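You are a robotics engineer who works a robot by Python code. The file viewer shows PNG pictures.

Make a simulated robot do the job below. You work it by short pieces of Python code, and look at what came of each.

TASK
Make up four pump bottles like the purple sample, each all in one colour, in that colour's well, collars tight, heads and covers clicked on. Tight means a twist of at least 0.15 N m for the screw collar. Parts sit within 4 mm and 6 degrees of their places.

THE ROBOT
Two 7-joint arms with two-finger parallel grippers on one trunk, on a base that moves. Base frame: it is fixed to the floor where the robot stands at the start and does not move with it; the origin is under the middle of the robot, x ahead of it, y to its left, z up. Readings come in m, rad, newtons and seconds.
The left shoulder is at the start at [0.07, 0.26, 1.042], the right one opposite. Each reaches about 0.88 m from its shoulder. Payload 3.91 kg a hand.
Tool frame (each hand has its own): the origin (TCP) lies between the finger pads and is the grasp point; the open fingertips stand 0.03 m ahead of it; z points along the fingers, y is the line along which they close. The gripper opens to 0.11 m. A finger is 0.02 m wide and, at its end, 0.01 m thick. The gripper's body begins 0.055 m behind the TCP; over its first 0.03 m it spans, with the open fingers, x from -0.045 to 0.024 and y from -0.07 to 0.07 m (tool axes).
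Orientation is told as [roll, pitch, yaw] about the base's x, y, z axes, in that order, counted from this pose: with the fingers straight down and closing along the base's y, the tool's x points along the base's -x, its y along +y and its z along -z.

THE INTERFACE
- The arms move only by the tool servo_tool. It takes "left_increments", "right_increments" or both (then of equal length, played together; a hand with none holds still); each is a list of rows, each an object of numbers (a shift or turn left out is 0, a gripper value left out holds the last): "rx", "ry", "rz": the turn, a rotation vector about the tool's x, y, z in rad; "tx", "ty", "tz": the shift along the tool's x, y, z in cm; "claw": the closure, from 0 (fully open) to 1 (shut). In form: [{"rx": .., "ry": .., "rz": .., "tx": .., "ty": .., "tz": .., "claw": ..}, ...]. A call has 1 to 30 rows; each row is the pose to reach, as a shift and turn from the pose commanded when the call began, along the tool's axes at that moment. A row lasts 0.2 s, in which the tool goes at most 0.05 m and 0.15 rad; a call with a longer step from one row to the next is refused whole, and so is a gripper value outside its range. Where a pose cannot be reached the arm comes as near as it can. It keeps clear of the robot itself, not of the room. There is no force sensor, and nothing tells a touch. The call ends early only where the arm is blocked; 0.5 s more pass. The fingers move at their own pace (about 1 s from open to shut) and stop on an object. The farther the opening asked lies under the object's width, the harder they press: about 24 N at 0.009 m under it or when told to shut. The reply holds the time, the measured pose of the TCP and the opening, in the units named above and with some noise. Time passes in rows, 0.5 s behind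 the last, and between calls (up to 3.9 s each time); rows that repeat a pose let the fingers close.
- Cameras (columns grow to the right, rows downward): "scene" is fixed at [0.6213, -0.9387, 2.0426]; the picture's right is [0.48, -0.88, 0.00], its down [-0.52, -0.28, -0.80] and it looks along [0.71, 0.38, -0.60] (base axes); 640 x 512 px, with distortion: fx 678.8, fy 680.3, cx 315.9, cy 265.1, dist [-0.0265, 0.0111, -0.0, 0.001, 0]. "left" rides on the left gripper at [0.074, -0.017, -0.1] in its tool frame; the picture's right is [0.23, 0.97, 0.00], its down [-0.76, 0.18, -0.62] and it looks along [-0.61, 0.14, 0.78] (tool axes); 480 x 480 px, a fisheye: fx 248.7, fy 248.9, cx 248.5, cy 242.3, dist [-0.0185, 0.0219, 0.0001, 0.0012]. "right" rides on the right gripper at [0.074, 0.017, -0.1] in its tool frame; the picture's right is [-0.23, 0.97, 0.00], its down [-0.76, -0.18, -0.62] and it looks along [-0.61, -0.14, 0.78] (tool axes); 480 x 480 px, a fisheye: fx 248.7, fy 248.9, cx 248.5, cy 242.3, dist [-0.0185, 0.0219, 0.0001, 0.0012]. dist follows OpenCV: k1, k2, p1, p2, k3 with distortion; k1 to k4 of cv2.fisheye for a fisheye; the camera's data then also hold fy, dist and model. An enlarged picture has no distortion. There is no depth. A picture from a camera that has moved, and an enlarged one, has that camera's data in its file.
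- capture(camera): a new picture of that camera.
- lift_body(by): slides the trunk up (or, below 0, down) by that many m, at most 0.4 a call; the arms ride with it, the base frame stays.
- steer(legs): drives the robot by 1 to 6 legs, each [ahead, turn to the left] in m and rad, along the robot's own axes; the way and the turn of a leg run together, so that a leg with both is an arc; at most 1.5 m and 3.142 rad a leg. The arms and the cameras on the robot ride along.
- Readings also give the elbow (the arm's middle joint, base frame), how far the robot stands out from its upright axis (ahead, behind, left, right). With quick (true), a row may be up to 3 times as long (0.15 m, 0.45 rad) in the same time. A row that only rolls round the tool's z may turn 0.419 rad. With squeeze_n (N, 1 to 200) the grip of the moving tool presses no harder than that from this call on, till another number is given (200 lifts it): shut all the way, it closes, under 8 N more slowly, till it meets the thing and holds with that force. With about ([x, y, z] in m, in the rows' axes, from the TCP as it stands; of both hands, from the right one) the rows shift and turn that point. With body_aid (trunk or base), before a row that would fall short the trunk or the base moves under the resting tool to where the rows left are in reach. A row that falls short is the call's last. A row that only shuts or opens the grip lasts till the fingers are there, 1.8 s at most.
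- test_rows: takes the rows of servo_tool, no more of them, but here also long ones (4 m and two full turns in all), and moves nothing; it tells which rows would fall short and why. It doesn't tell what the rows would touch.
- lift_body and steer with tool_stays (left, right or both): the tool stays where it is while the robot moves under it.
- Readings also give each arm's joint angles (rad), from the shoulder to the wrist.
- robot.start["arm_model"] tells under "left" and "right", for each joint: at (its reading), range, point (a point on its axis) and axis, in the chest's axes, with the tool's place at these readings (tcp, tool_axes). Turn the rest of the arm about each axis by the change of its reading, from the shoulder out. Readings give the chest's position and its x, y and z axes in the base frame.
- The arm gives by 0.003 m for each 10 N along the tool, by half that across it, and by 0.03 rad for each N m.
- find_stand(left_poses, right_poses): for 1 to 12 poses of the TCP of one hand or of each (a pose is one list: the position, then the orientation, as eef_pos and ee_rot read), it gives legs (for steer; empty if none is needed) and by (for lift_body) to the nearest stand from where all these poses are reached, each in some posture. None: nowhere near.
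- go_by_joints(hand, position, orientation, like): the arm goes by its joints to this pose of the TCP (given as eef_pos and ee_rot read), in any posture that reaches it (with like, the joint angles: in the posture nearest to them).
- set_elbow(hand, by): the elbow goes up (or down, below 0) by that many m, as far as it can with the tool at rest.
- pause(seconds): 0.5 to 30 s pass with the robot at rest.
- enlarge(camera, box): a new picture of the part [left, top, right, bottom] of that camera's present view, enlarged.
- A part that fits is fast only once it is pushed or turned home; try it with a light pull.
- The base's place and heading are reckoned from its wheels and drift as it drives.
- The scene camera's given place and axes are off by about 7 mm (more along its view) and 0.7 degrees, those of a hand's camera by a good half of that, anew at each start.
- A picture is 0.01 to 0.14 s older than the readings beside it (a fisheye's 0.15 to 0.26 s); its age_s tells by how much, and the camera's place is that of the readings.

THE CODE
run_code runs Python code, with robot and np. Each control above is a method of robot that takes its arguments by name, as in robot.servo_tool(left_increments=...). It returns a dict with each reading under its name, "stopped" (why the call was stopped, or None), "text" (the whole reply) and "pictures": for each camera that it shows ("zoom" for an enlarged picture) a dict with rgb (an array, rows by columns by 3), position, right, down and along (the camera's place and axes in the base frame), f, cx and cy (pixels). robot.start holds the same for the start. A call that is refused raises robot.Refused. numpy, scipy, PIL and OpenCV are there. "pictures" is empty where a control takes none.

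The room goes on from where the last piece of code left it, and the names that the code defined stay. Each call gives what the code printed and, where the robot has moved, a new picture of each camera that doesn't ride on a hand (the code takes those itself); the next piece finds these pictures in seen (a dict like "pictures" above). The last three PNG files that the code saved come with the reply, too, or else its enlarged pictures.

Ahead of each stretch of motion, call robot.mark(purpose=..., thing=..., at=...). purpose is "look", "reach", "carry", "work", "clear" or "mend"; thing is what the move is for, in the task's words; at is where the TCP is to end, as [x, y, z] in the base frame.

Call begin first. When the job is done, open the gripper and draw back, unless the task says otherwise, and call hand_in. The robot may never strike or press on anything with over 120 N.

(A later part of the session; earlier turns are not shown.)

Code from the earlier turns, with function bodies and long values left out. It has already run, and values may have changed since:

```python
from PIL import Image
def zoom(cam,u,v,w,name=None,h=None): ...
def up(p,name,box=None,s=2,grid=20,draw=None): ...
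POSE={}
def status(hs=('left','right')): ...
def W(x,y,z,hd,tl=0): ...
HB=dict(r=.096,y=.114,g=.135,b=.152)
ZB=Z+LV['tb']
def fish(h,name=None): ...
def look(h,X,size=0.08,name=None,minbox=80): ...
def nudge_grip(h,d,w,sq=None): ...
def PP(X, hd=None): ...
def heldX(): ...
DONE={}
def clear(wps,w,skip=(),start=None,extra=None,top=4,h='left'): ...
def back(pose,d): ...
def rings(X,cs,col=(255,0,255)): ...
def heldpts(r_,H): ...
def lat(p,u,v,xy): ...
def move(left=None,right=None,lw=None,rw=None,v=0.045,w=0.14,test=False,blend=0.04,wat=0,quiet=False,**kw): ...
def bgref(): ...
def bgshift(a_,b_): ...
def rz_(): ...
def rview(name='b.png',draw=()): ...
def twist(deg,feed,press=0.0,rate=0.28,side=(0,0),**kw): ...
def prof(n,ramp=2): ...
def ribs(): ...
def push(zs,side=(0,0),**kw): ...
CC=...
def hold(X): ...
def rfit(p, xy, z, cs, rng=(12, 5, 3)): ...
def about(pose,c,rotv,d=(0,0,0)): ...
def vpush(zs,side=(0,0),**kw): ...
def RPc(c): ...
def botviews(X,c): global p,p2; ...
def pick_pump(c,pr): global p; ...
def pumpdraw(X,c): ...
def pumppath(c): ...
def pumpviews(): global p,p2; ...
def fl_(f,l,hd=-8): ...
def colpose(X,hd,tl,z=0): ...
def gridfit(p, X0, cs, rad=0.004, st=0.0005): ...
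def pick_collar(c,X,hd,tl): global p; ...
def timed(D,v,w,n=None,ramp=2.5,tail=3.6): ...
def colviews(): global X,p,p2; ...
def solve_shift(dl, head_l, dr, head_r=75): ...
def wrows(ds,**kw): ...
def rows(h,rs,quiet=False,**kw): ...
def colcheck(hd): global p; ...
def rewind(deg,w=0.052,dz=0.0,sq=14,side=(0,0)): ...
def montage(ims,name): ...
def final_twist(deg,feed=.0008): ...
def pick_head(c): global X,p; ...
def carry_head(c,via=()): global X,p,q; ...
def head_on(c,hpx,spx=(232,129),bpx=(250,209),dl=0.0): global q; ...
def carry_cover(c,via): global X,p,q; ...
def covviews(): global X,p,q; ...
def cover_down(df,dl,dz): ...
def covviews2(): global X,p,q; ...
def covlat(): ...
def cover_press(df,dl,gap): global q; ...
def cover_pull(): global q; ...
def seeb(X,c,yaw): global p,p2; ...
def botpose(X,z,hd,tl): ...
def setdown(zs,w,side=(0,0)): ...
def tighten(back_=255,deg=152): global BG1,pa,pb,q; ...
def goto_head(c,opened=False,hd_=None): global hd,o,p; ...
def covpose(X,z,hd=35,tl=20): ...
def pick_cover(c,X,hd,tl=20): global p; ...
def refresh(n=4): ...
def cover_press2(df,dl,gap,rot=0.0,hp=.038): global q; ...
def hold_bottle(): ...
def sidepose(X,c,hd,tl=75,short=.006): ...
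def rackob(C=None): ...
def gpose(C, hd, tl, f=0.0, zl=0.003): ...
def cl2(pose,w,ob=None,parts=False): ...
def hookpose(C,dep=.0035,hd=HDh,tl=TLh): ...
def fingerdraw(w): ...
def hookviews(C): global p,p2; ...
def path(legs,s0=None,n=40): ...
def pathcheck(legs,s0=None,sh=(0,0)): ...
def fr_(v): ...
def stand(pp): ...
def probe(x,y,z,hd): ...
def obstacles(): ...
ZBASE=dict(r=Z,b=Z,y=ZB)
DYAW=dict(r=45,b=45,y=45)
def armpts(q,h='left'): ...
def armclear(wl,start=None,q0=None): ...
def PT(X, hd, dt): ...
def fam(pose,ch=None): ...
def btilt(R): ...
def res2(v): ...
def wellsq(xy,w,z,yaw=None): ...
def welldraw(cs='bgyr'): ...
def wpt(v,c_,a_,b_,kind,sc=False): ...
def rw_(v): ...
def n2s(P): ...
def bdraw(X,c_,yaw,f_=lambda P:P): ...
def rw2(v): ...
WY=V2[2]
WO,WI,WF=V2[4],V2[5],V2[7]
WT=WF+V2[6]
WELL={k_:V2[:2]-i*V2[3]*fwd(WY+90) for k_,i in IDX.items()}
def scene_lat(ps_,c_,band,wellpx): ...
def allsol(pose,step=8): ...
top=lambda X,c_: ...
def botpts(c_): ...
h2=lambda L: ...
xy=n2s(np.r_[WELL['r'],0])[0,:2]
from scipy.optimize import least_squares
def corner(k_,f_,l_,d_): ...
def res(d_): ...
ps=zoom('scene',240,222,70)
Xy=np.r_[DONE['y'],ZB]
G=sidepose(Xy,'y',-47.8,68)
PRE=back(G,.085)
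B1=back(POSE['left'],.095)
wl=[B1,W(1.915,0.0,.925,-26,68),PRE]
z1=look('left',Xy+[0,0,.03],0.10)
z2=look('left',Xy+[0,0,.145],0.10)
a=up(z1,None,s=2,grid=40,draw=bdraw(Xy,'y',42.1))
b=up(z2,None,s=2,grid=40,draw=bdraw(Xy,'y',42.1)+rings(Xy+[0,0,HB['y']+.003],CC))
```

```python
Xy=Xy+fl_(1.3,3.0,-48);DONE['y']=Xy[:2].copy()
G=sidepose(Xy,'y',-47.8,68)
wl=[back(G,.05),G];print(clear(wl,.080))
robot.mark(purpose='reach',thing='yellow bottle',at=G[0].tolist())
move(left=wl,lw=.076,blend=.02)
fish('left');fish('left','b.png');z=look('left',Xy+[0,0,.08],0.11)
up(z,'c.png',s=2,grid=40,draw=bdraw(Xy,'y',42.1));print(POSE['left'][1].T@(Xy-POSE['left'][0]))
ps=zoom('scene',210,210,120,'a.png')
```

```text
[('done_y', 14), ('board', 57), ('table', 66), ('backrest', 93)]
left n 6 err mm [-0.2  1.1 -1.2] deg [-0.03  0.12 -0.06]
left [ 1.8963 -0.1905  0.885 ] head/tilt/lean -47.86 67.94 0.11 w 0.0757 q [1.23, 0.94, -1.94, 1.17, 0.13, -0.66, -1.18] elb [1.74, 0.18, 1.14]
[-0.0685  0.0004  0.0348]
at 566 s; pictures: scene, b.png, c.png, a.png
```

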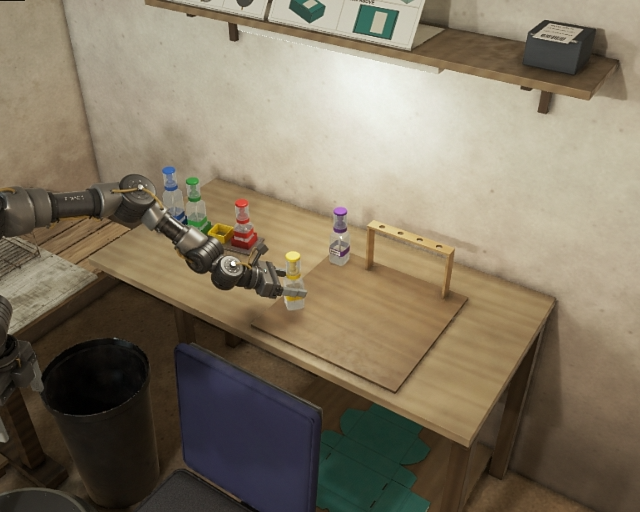

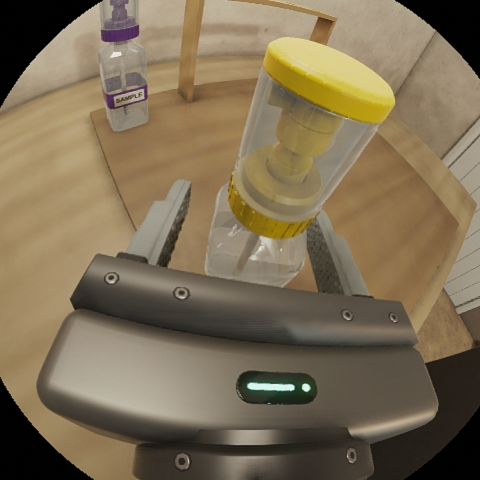

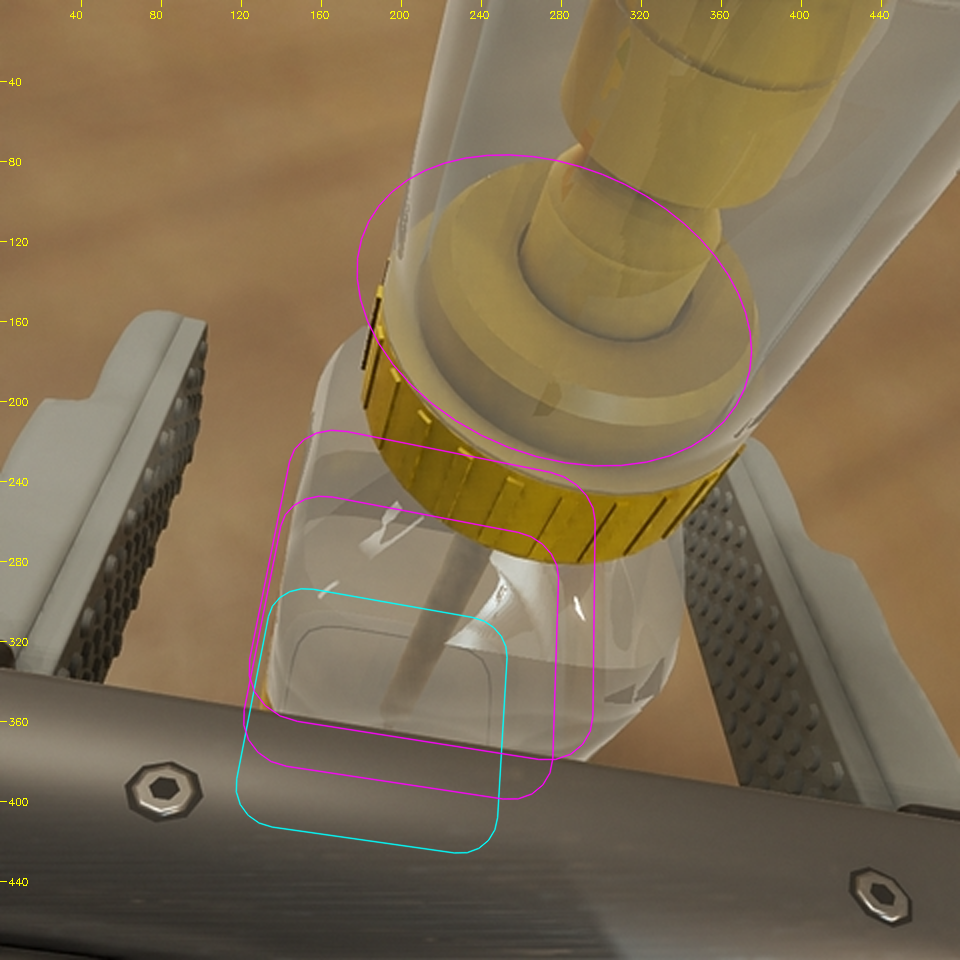

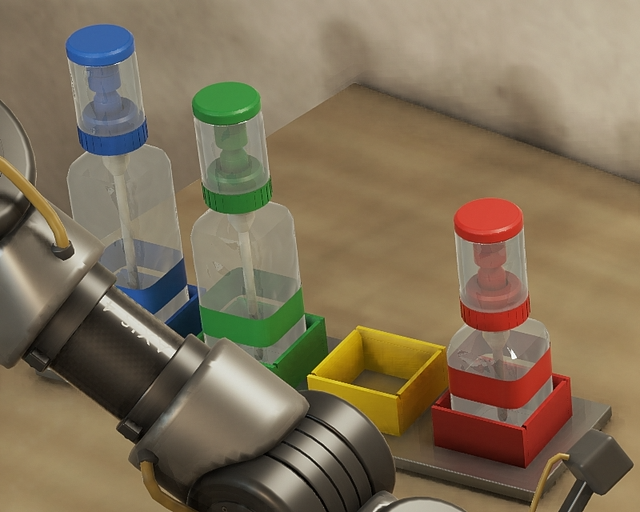

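```python
Xy=Xy+fl_(-2.8,-2.2,-48)
nudge_grip('left',fl_(-.8,-2.5,-48),0.0,sq=25)
fish('left');fish('left');z=look('left',Xy+[0,0,.08],0.11)
up(z,'c.png',s=2,grid=40,draw=bdraw(Xy,'y',42.1));print(POSE['left'][1].T@(Xy-POSE['left'][0]))
```

```text
left [ 1.8945 -0.1923  0.885 ] head/tilt/lean -47.77 68.16 0.19 w 0.0497 q [1.22, 0.94, -1.94, 1.17, 0.14, -0.67, -1.18] elb [1.74, 0.19, 1.14]
[-0.0698 -0.      0.0318]
at 568 s; pictures: scene, c.png
```

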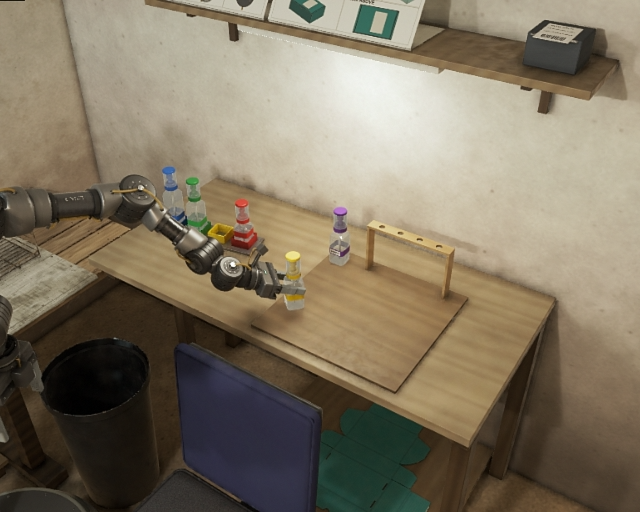

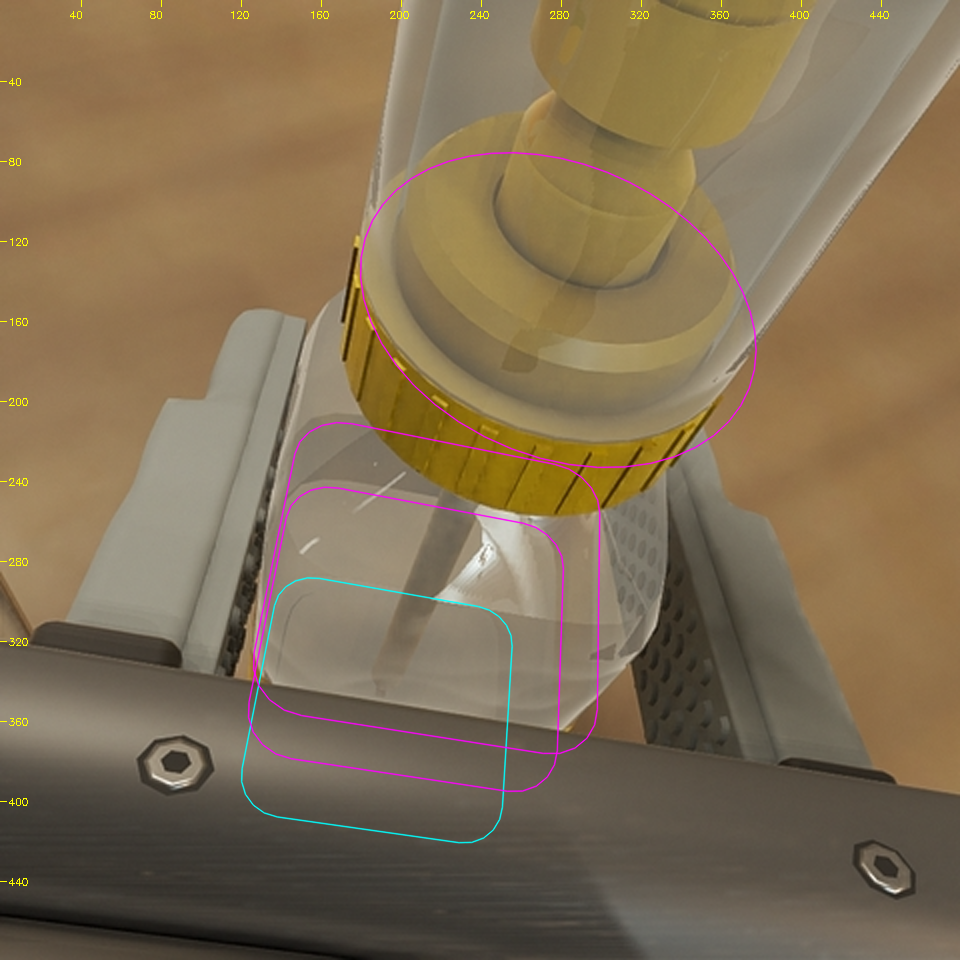

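```python
c='y';Xy=Xy+fl_(2.0,.2,-48);hold(Xy);DONE.pop('y')
Xw=np.r_[WELL['y'],WT+.012]+fl_(2,0.5,WY)
wl=[PP(Xy+[.002,.014,.032],-45),PP([1.945,.03,.862],-20),PP(Xw+fl_(-110,-1,WY)+[0,0,.014],WY),PP(Xw,WY)]
print(clear(wl,.05,extra=botpts('y'),top=6),armclear(wl));move(left=wl,test=True)
```

```text
held at [-0.069  -0.0001  0.0337]
[('board', 0), ('table', 10), ('well_y', 14), ('done_g', 15), ('done_r', 20), ('well_g', 32)] ('q end', [1.06, 1.44, -1.7, 1.28, -0.36, -0.98, -0.63], 'err 0.0001', 'min margin 0.63', [('table', 102), ('board', 108), ('backrest', 118)])
left 15 rows; sim [ 1.0632  1.4371 -1.7001  1.2761 -0.3613 -0.9795 -0.6293] 0.00012195888817082539
every row is in reach
at 568 s; pictures: scene
```

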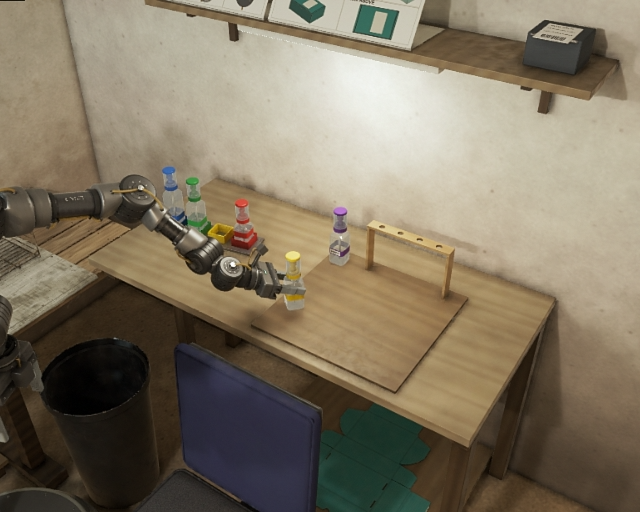

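```python
robot.mark(purpose='carry',thing='yellow bottle',at=wl[-1][0].tolist())
move(left=wl,v=.038)
fish('left');fish('left','b.png');print(heldX())
z=look('left',np.r_[WELL['y'],WT]+fl_(20,0,WY),0.085,minbox=60)
z2=look('left',np.r_[WELL['g'],WT]+fl_(0,10,WY),0.14)
dr=[(wellsq(WELL[k_],WO,WT),(0,0,255)) for k_ in 'bgyr']
montage([up(z2,None,s=2,grid=40,draw=dr),up(z,None,s=2,grid=40,draw=dr+bdraw(heldX(),'y',WY)[1:])],'c.png')
ps=zoom('scene',220,224,44)
Image.fromarray(ps['rgb']).resize((1280,1024),Image.LANCZOS).save('a.png')
```

```text
left n 17 err mm [-2.4  1.8 -1.7] deg [-0.14 -0.    0.21]
left [2.0887 0.1788 0.921 ] head/tilt/lean 3.03 68.16 0.14 w 0.0497 q [1.05, 1.44, -1.69, 1.29, -0.36, -0.99, -0.62] elb [1.78, 0.36, 1.19]
[2.0943 0.1789 0.8444]
at 571 s; pictures: scene, b.png, c.png, a.png
```

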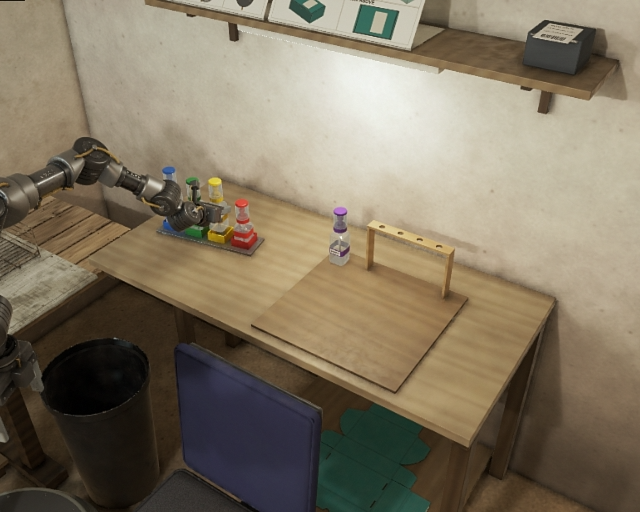

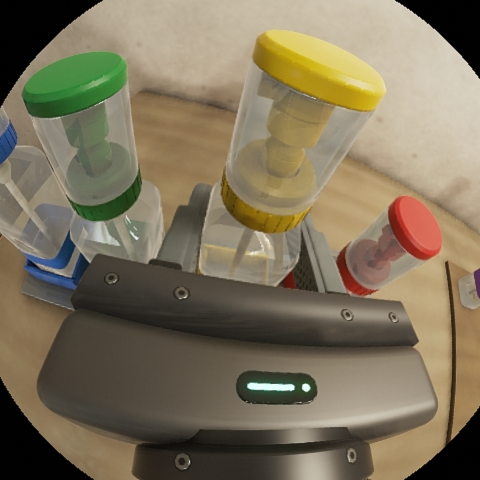

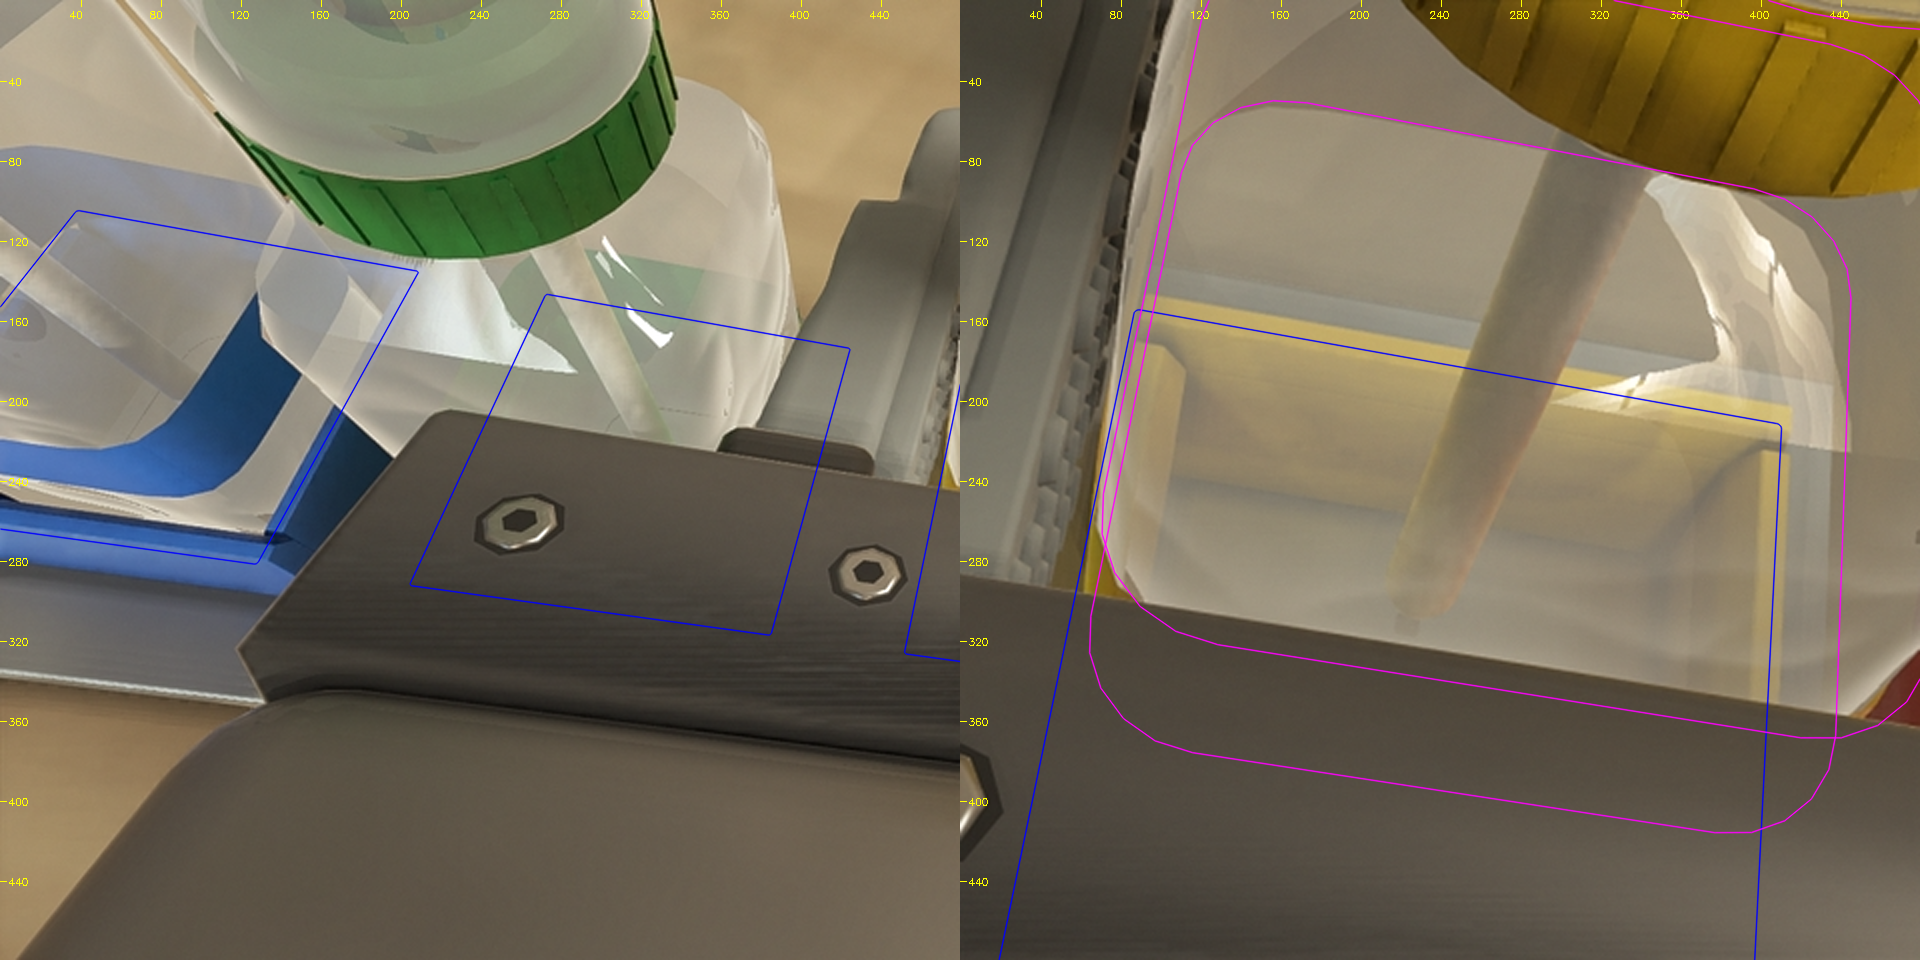

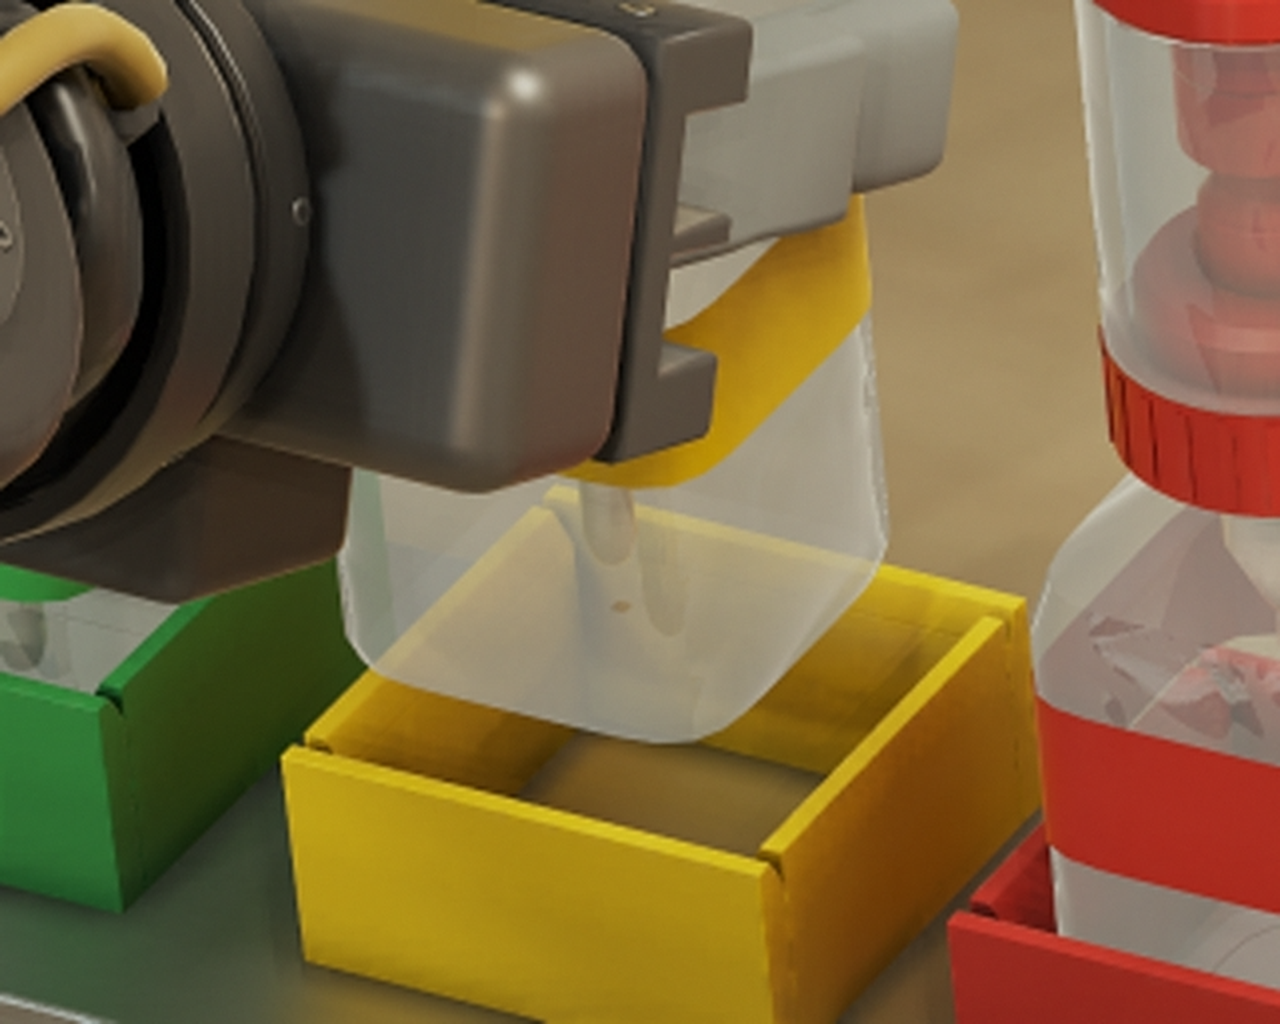

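```python
print(scene_lat(ps,'y',h2([(344,610),(889,520)]),h2([(282,752),(1026,600)])))
print(lat(ps,871/2,300/2,n2s(np.r_[WELL['y'],0])[0,:2]))
print((heldX()-np.r_[WELL['y'],WT])@np.array([fl_(1e3,0,WY),fl_(0,1e3,WY),[0,0,1]]).T*1000)
for dz in (0,1.5):
    obs=[(z,'y',1,-1,(415,203)),(z2,'b',-1,-1,(134,272))]
    s_=least_squares(lambda d_:res([d_[0],d_[1],dz]),[0,0]);print(dz,s_.x.round(2),res([*s_.x,dz]).round(2))
```

```text
well [(-42.9, 0.8351), (41.1, 0.8462)] bottle [(-34.4, 0.8529), (26.7, 0.8581)]
[-2.95]
(26.9, 0.8872)
[-0.2825  2.2737 10.2716]
0 [ 3.02 -0.55] [-0.2  -0.79  0.14  0.63]
1.5 [ 2.68 -1.06] [ 0.58 -1.02 -0.34  0.55]
at 571 s; pictures: none, as the robot has not moved
```

```python
d=fl_(1.8,-2.6,WY)
robot.mark(purpose='carry',thing='yellow bottle',at=(POSE['left'][0]+d+[0,0,-.038]).tolist())
wrows([d*.7+[0,0,-.002]]+[d+[0,0,-z_] for z_ in (.005,.009,.014,.020,.027,.033,.0365)])
ps=zoom('scene',222,215,80)
Image.fromarray(ps['rgb']).resize((1280,1024),Image.LANCZOS).save('a.png');fish('left','b.png');print(heldX())
```

```text
left [2.09   0.1758 0.8862] head/tilt/lean 2.9 68.0 0.07 w 0.0497 q [0.98, 1.36, -1.72, 1.18, -0.3, -0.95, -0.59] elb [1.78, 0.34, 1.17]
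right [ 1.0958 -0.0656  1.1318] head/tilt/lean 105.01 0.03 -0.09 w 0.1099 q [2.2, 0.4, -1.71, 2.32, -1.24, 0.5, -2.75] elb [0.86, -0.12, 1.44]
[2.0954 0.176  0.8096]
at 574 s; pictures: scene, a.png, b.png
```

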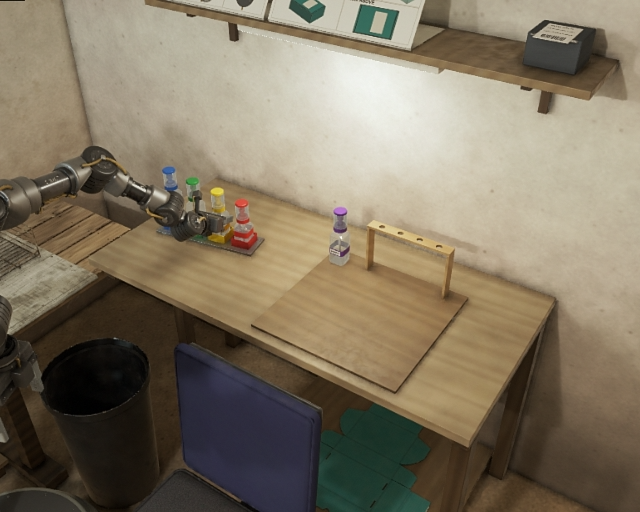

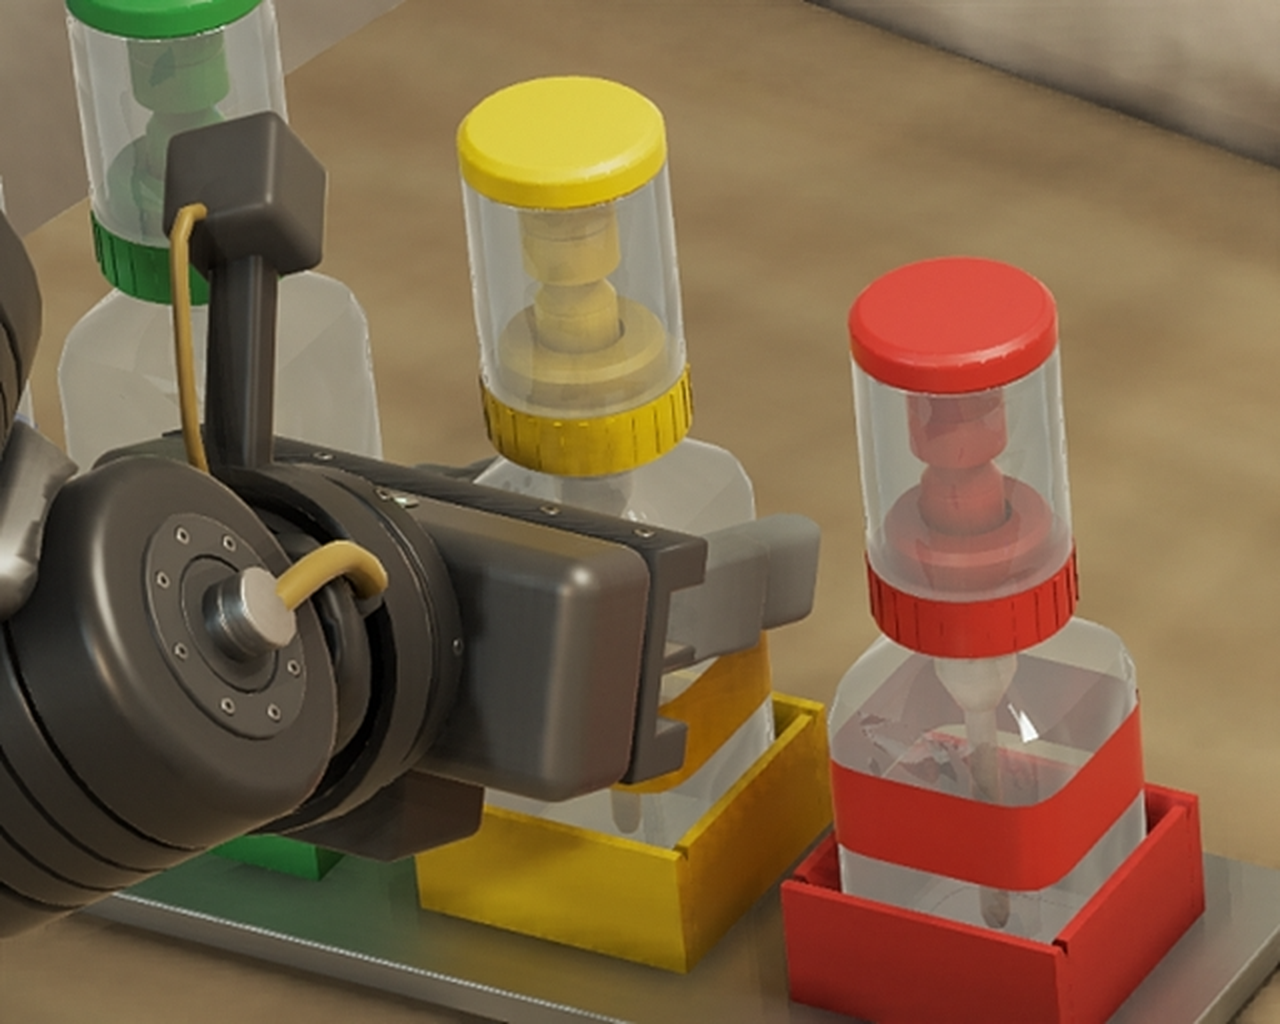

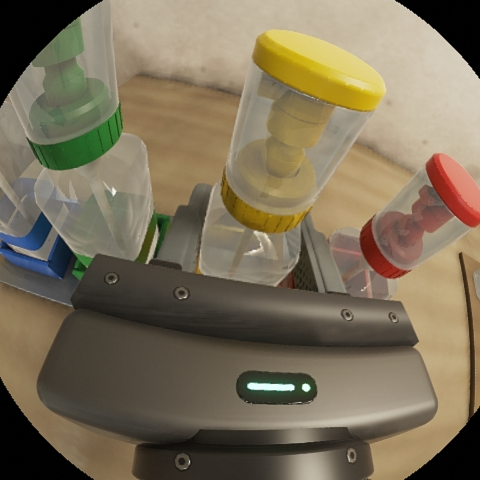

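```python
setdown([.0028],.062);status(['left'])
DONE['y']=WELL['y']+fl_(1,-.5,WY)[:2];ZBASE['y']=WF;DYAW['y']=WY
fish('left','b.png')
B1=back(POSE['left'],.10);END=W(1.90,.20,1.03,0,68)
wl=[B1,END];print(clear(wl,.062,top=4),armclear(wl));move(left=wl,test=True,blend=.03)
```

```text
left [2.0925 0.1758 0.884 ] head/tilt/lean 2.84 67.95 0.13 w 0.0617 q [0.98, 1.36, -1.72, 1.18, -0.3, -0.94, -0.59] elb [1.78, 0.34, 1.17]
[('done_y', 5), ('done_r', 8), ('done_g', 10), ('well_y', 32)] ('q end', [2.52, 1.87, -2.53, 2.06, -1.46, -1.44, -0.17], 'err 0.0420', 'min margin 0.01', [('table', 99), ('done_y', 104), ('done_g', 115)])
left 10 rows; sim [ 2.5195  1.8685 -2.5348  2.0604 -1.4561 -1.4419 -0.1733] 0.042014664994106235
every row is in reach
at 575 s; pictures: scene, b.png
```

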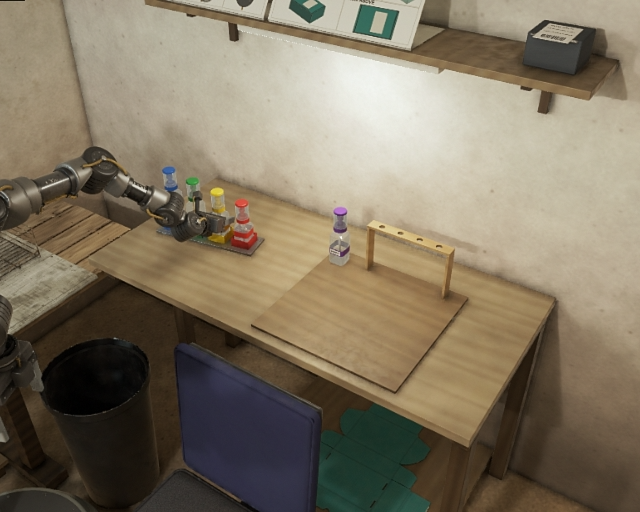

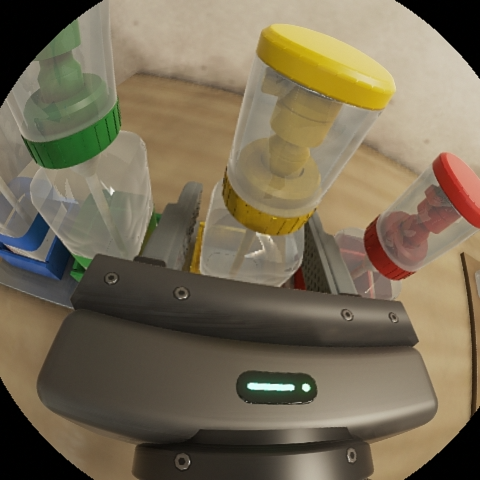

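```python
for END in [W(1.95,.17,1.0,0,68),W(1.94,.16,.99,-8,70),back(POSE['left'],.16),W(1.93,.15,1.0,-14,66)]:
    wl=[B1,END];print(END[0],clear(wl,.062,top=3),armclear(wl),clear([END],.11,start=False,top=2))
```

```text
[1.95 0.17 1.  ] [('done_y', 5), ('done_r', 8), ('done_g', 10)] ('q end', [2.17, 1.48, -2.56, 1.89, -1.42, -1.24, 0.27], 'err 0.0195', 'min margin 0.01', [('table', 99), ('done_y', 103), ('done_g', 114)]) [('done_g', 91), ('done_y', 104)]
[1.94 0.16 0.99] [('done_y', 5), ('done_r', 8), ('done_g', 10)] ('q end', [1.07, 1.64, -1.55, 1.98, -0.7, -1.36, -0.44], 'err 0.0001', 'min margin 0.53', [('table', 99), ('done_y', 104), ('done_g', 115)]) [('done_g', 97), ('done_y', 101)]
[1.9444 0.1686 0.9441] [('done_y', 5), ('done_r', 8), ('done_g', 10)] ('q end', [-0.01, 1.25, -0.12, 1.78, -1.45, -1.52, -0.06], 'err 0.0001', 'min margin 0.01', [('table', 99), ('done_y', 104), ('done_g', 115)]) [('done_g', 95), ('done_r', 101)]
[1.93 0.15 1.  ] [('done_y', 5), ('done_r', 8), ('done_g', 10)] ('q end', [1.08, 1.7, -1.54, 2.04, -0.55, -1.24, -0.64], 'err 0.0001', 'min margin 0.47', [('table', 99), ('done_y', 103), ('done_g', 115)]) [('done_y', 103), ('done_g', 106)]
at 575 s; pictures: none, as the robot has not moved
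```

```python
END=W(1.925,.15,1.0,-12,67);wl=[B1,END];print(armclear(wl))
robot.mark(purpose='clear',thing='yellow bottle',at=END[0].tolist())
move(left=wl,lw=.11,wat=.55,blend=.03,v=.04)
fish('left');fish('left','b.png')
ps=zoom('scene',207,208,115)
Image.fromarray(ps['rgb']).resize((1280,1024),Image.LANCZOS).save('a.png')
z=look('left',np.r_[(WELL['g']+WELL['y'])/2,.91],0.42)
up(z,'c.png',s=2,grid=0);
```

```text
('q end', [1.11, 1.66, -1.52, 2.04, -0.8, -1.29, -0.42], 'err 0.0001', 'min margin 0.47', [('table', 99), ('done_y', 104), ('done_g', 115)])
left n 9 err mm [-1.7 -2.3  0.7] deg [ 0.19 -0.23 -0.04]
left [1.9233 0.1477 1.0007] head/tilt/lean -12.04 67.19 -0.23 w 0.11 q [1.07, 1.64, -1.46, 2.04, -0.87, -1.3, -0.36] elb [1.77, 0.43, 1.23]
at 578 s; pictures: scene, b.png, a.png, c.png
```

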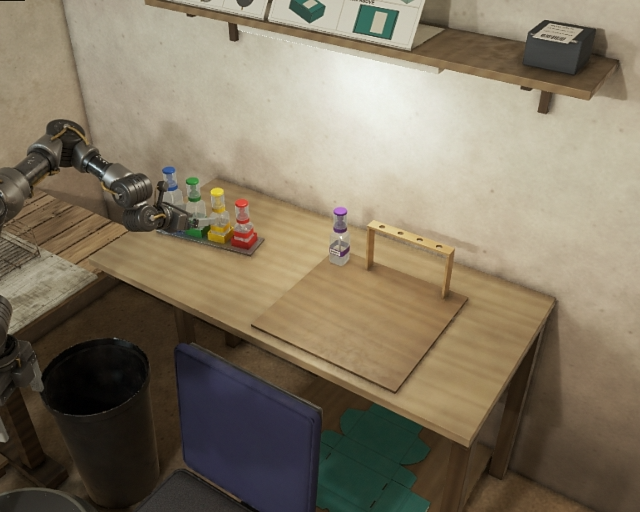

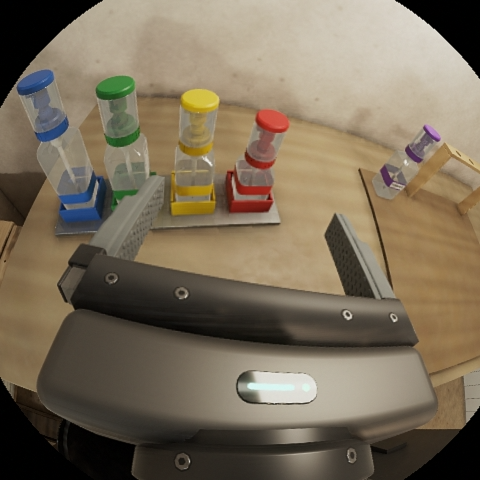

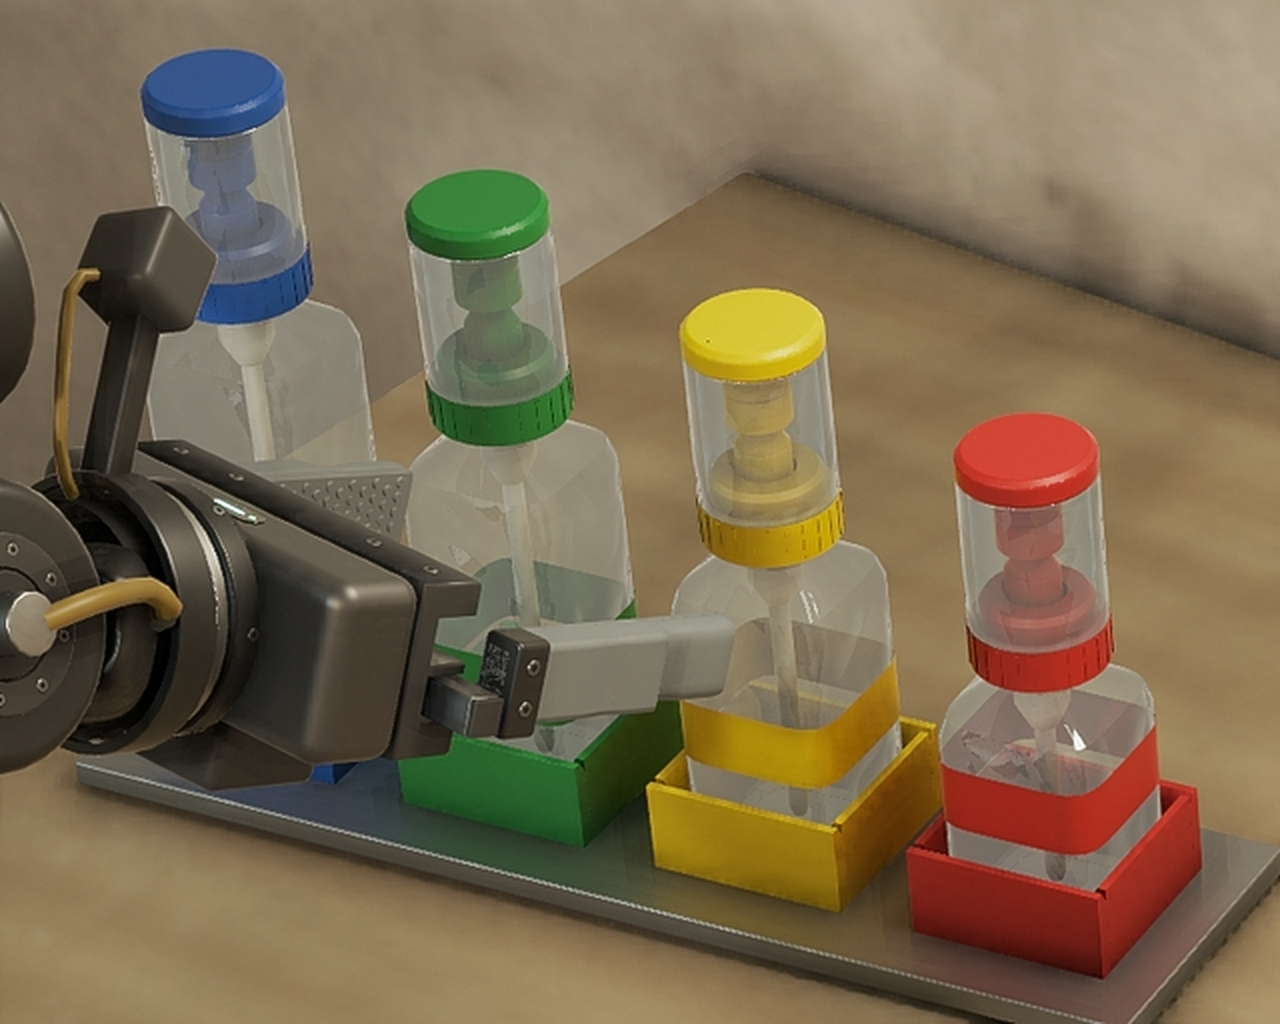

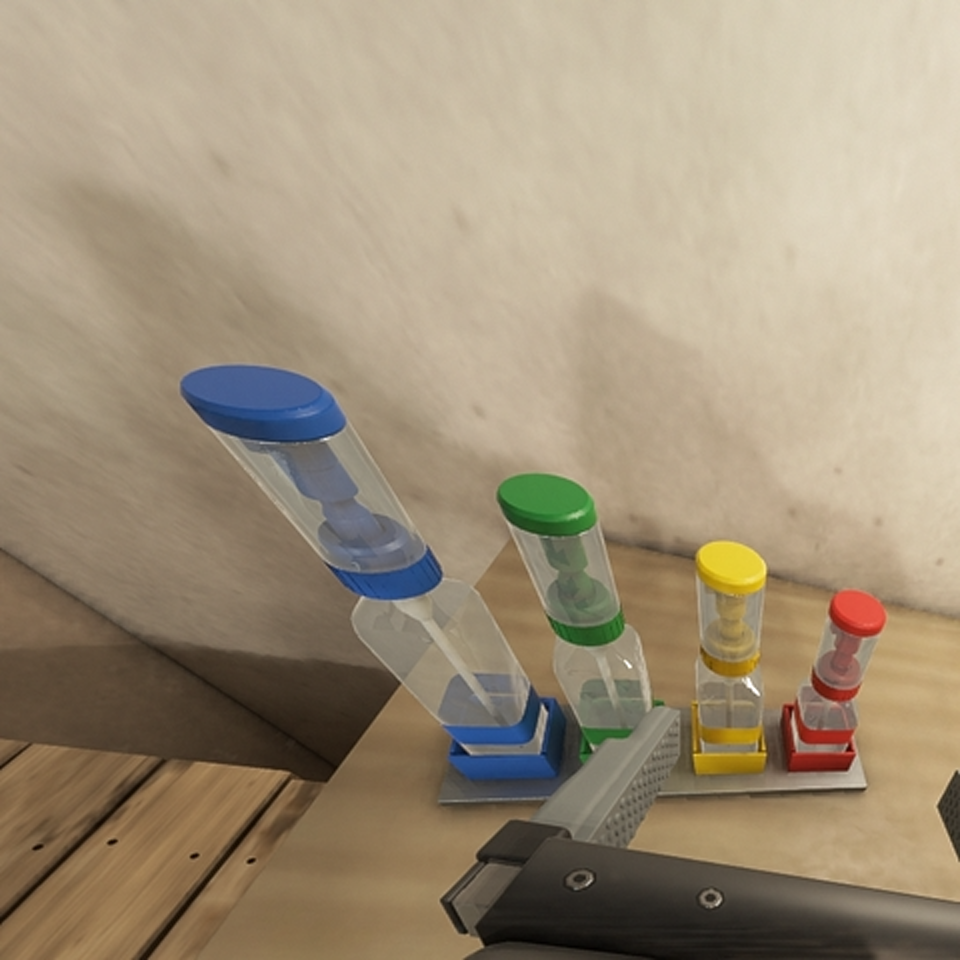

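```python
ims=[]
for u,v in [(170,182),(193,193),(217,204),(242,215),(340,223)]:
    p_=zoom('scene',u,v,50);ims.append(p_['rgb'][:,170:470])
montage(ims,'a.png')
ims=[]
for k_ in 'bgyr':
    z=look('left',np.r_[WELL[k_],WF+HB[k_]+.022],0.085,minbox=60);ims.append(z['rgb'])
montage(ims,'c.png')
ims=[]
for k_ in 'bgyr':
    X=np.r_[WELL[k_]+fl_(1,0,WY)[:2],WF];z=look('left',X+[0,0,.03],0.10,minbox=60);ims.append(z['rgb'])
montage(ims,'b.png')
```

```text
at 578 s; pictures: a.png, c.png, b.png
```

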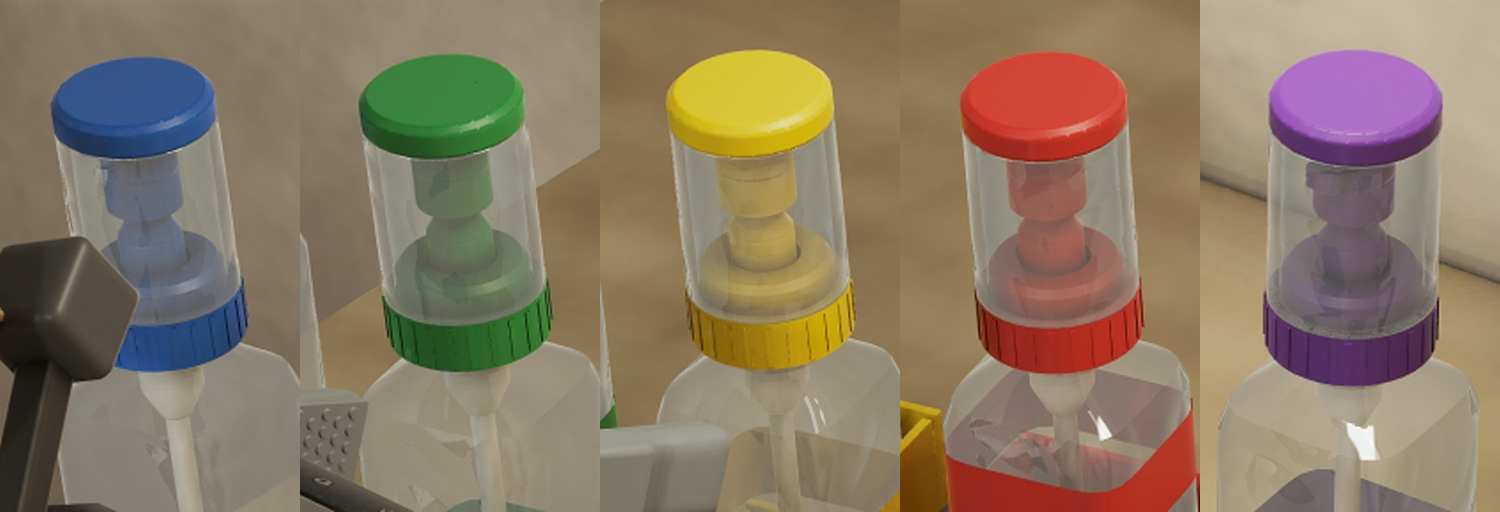

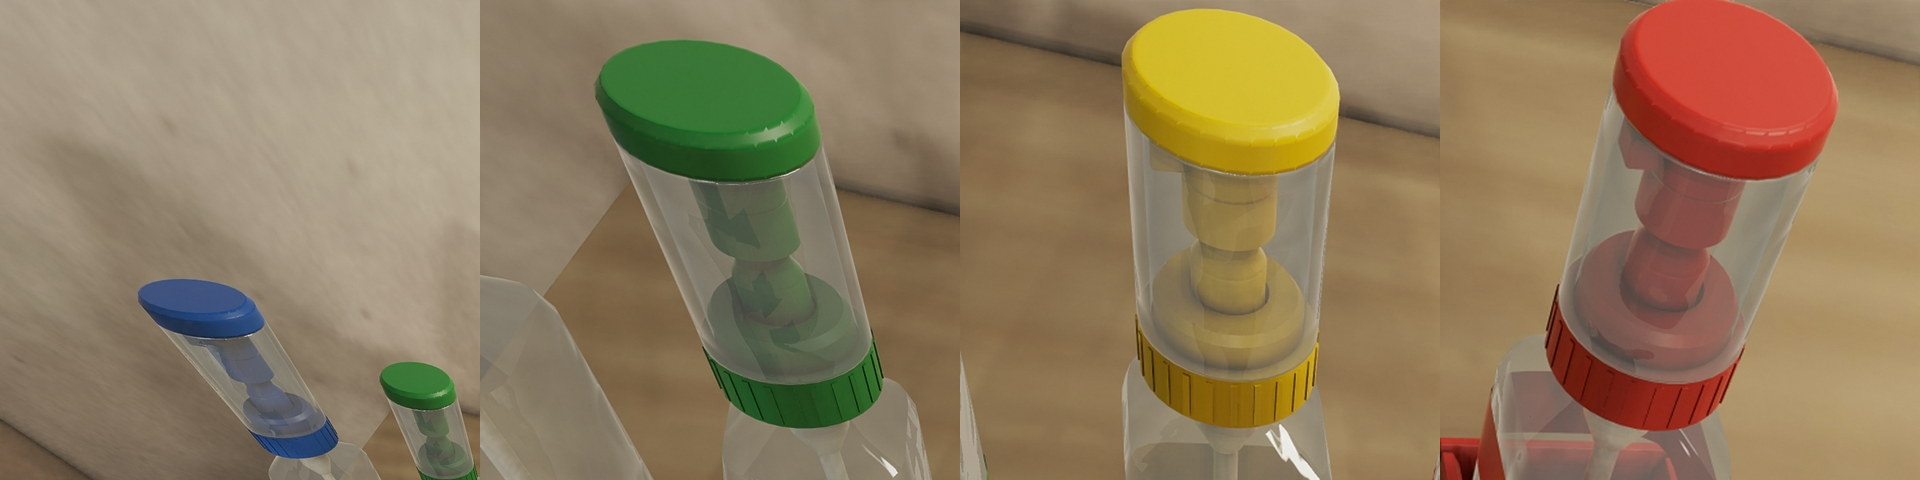

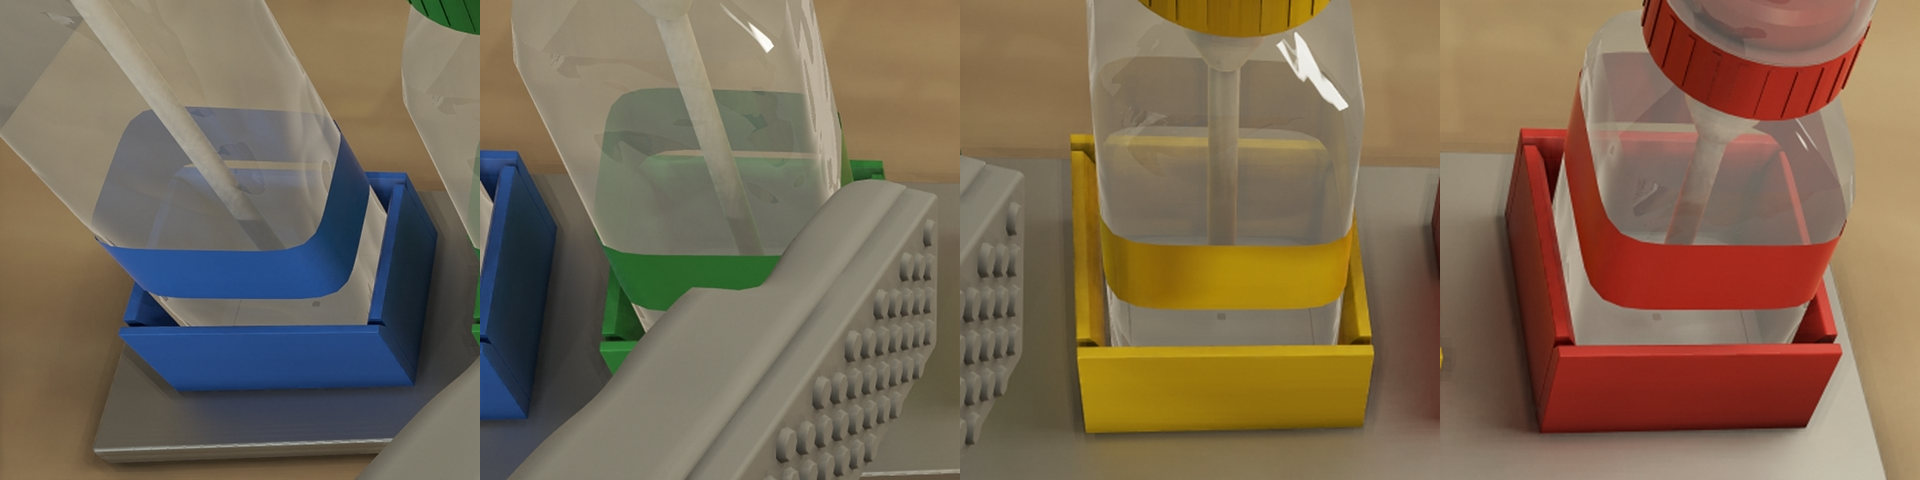

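```python
s0=robot.start['pictures']['scene']['rgb'];s1=robot.capture(camera='scene')['pictures']['scene']['rgb']
montage([s0,s1],'a.png')
Image.fromarray(((s0.astype(int)+s1)//2).astype(np.uint8)).resize((1280,1024),Image.LANCZOS).save('b.png')
status()
```

```text
left [1.9233 0.1477 1.0007] head/tilt/lean -12.04 67.19 -0.23 w 0.11 q [1.07, 1.64, -1.46, 2.04, -0.87, -1.3, -0.36] elb [1.77, 0.43, 1.23]
right [ 1.0962 -0.0656  1.1318] head/tilt/lean 105.01 0.04 -0.1 w 0.1099 q [2.2, 0.4, -1.71, 2.32, -1.24, 0.5, -2.75] elb [0.86, -0.12, 1.44]
at 578 s; pictures: a.png, b.png
```

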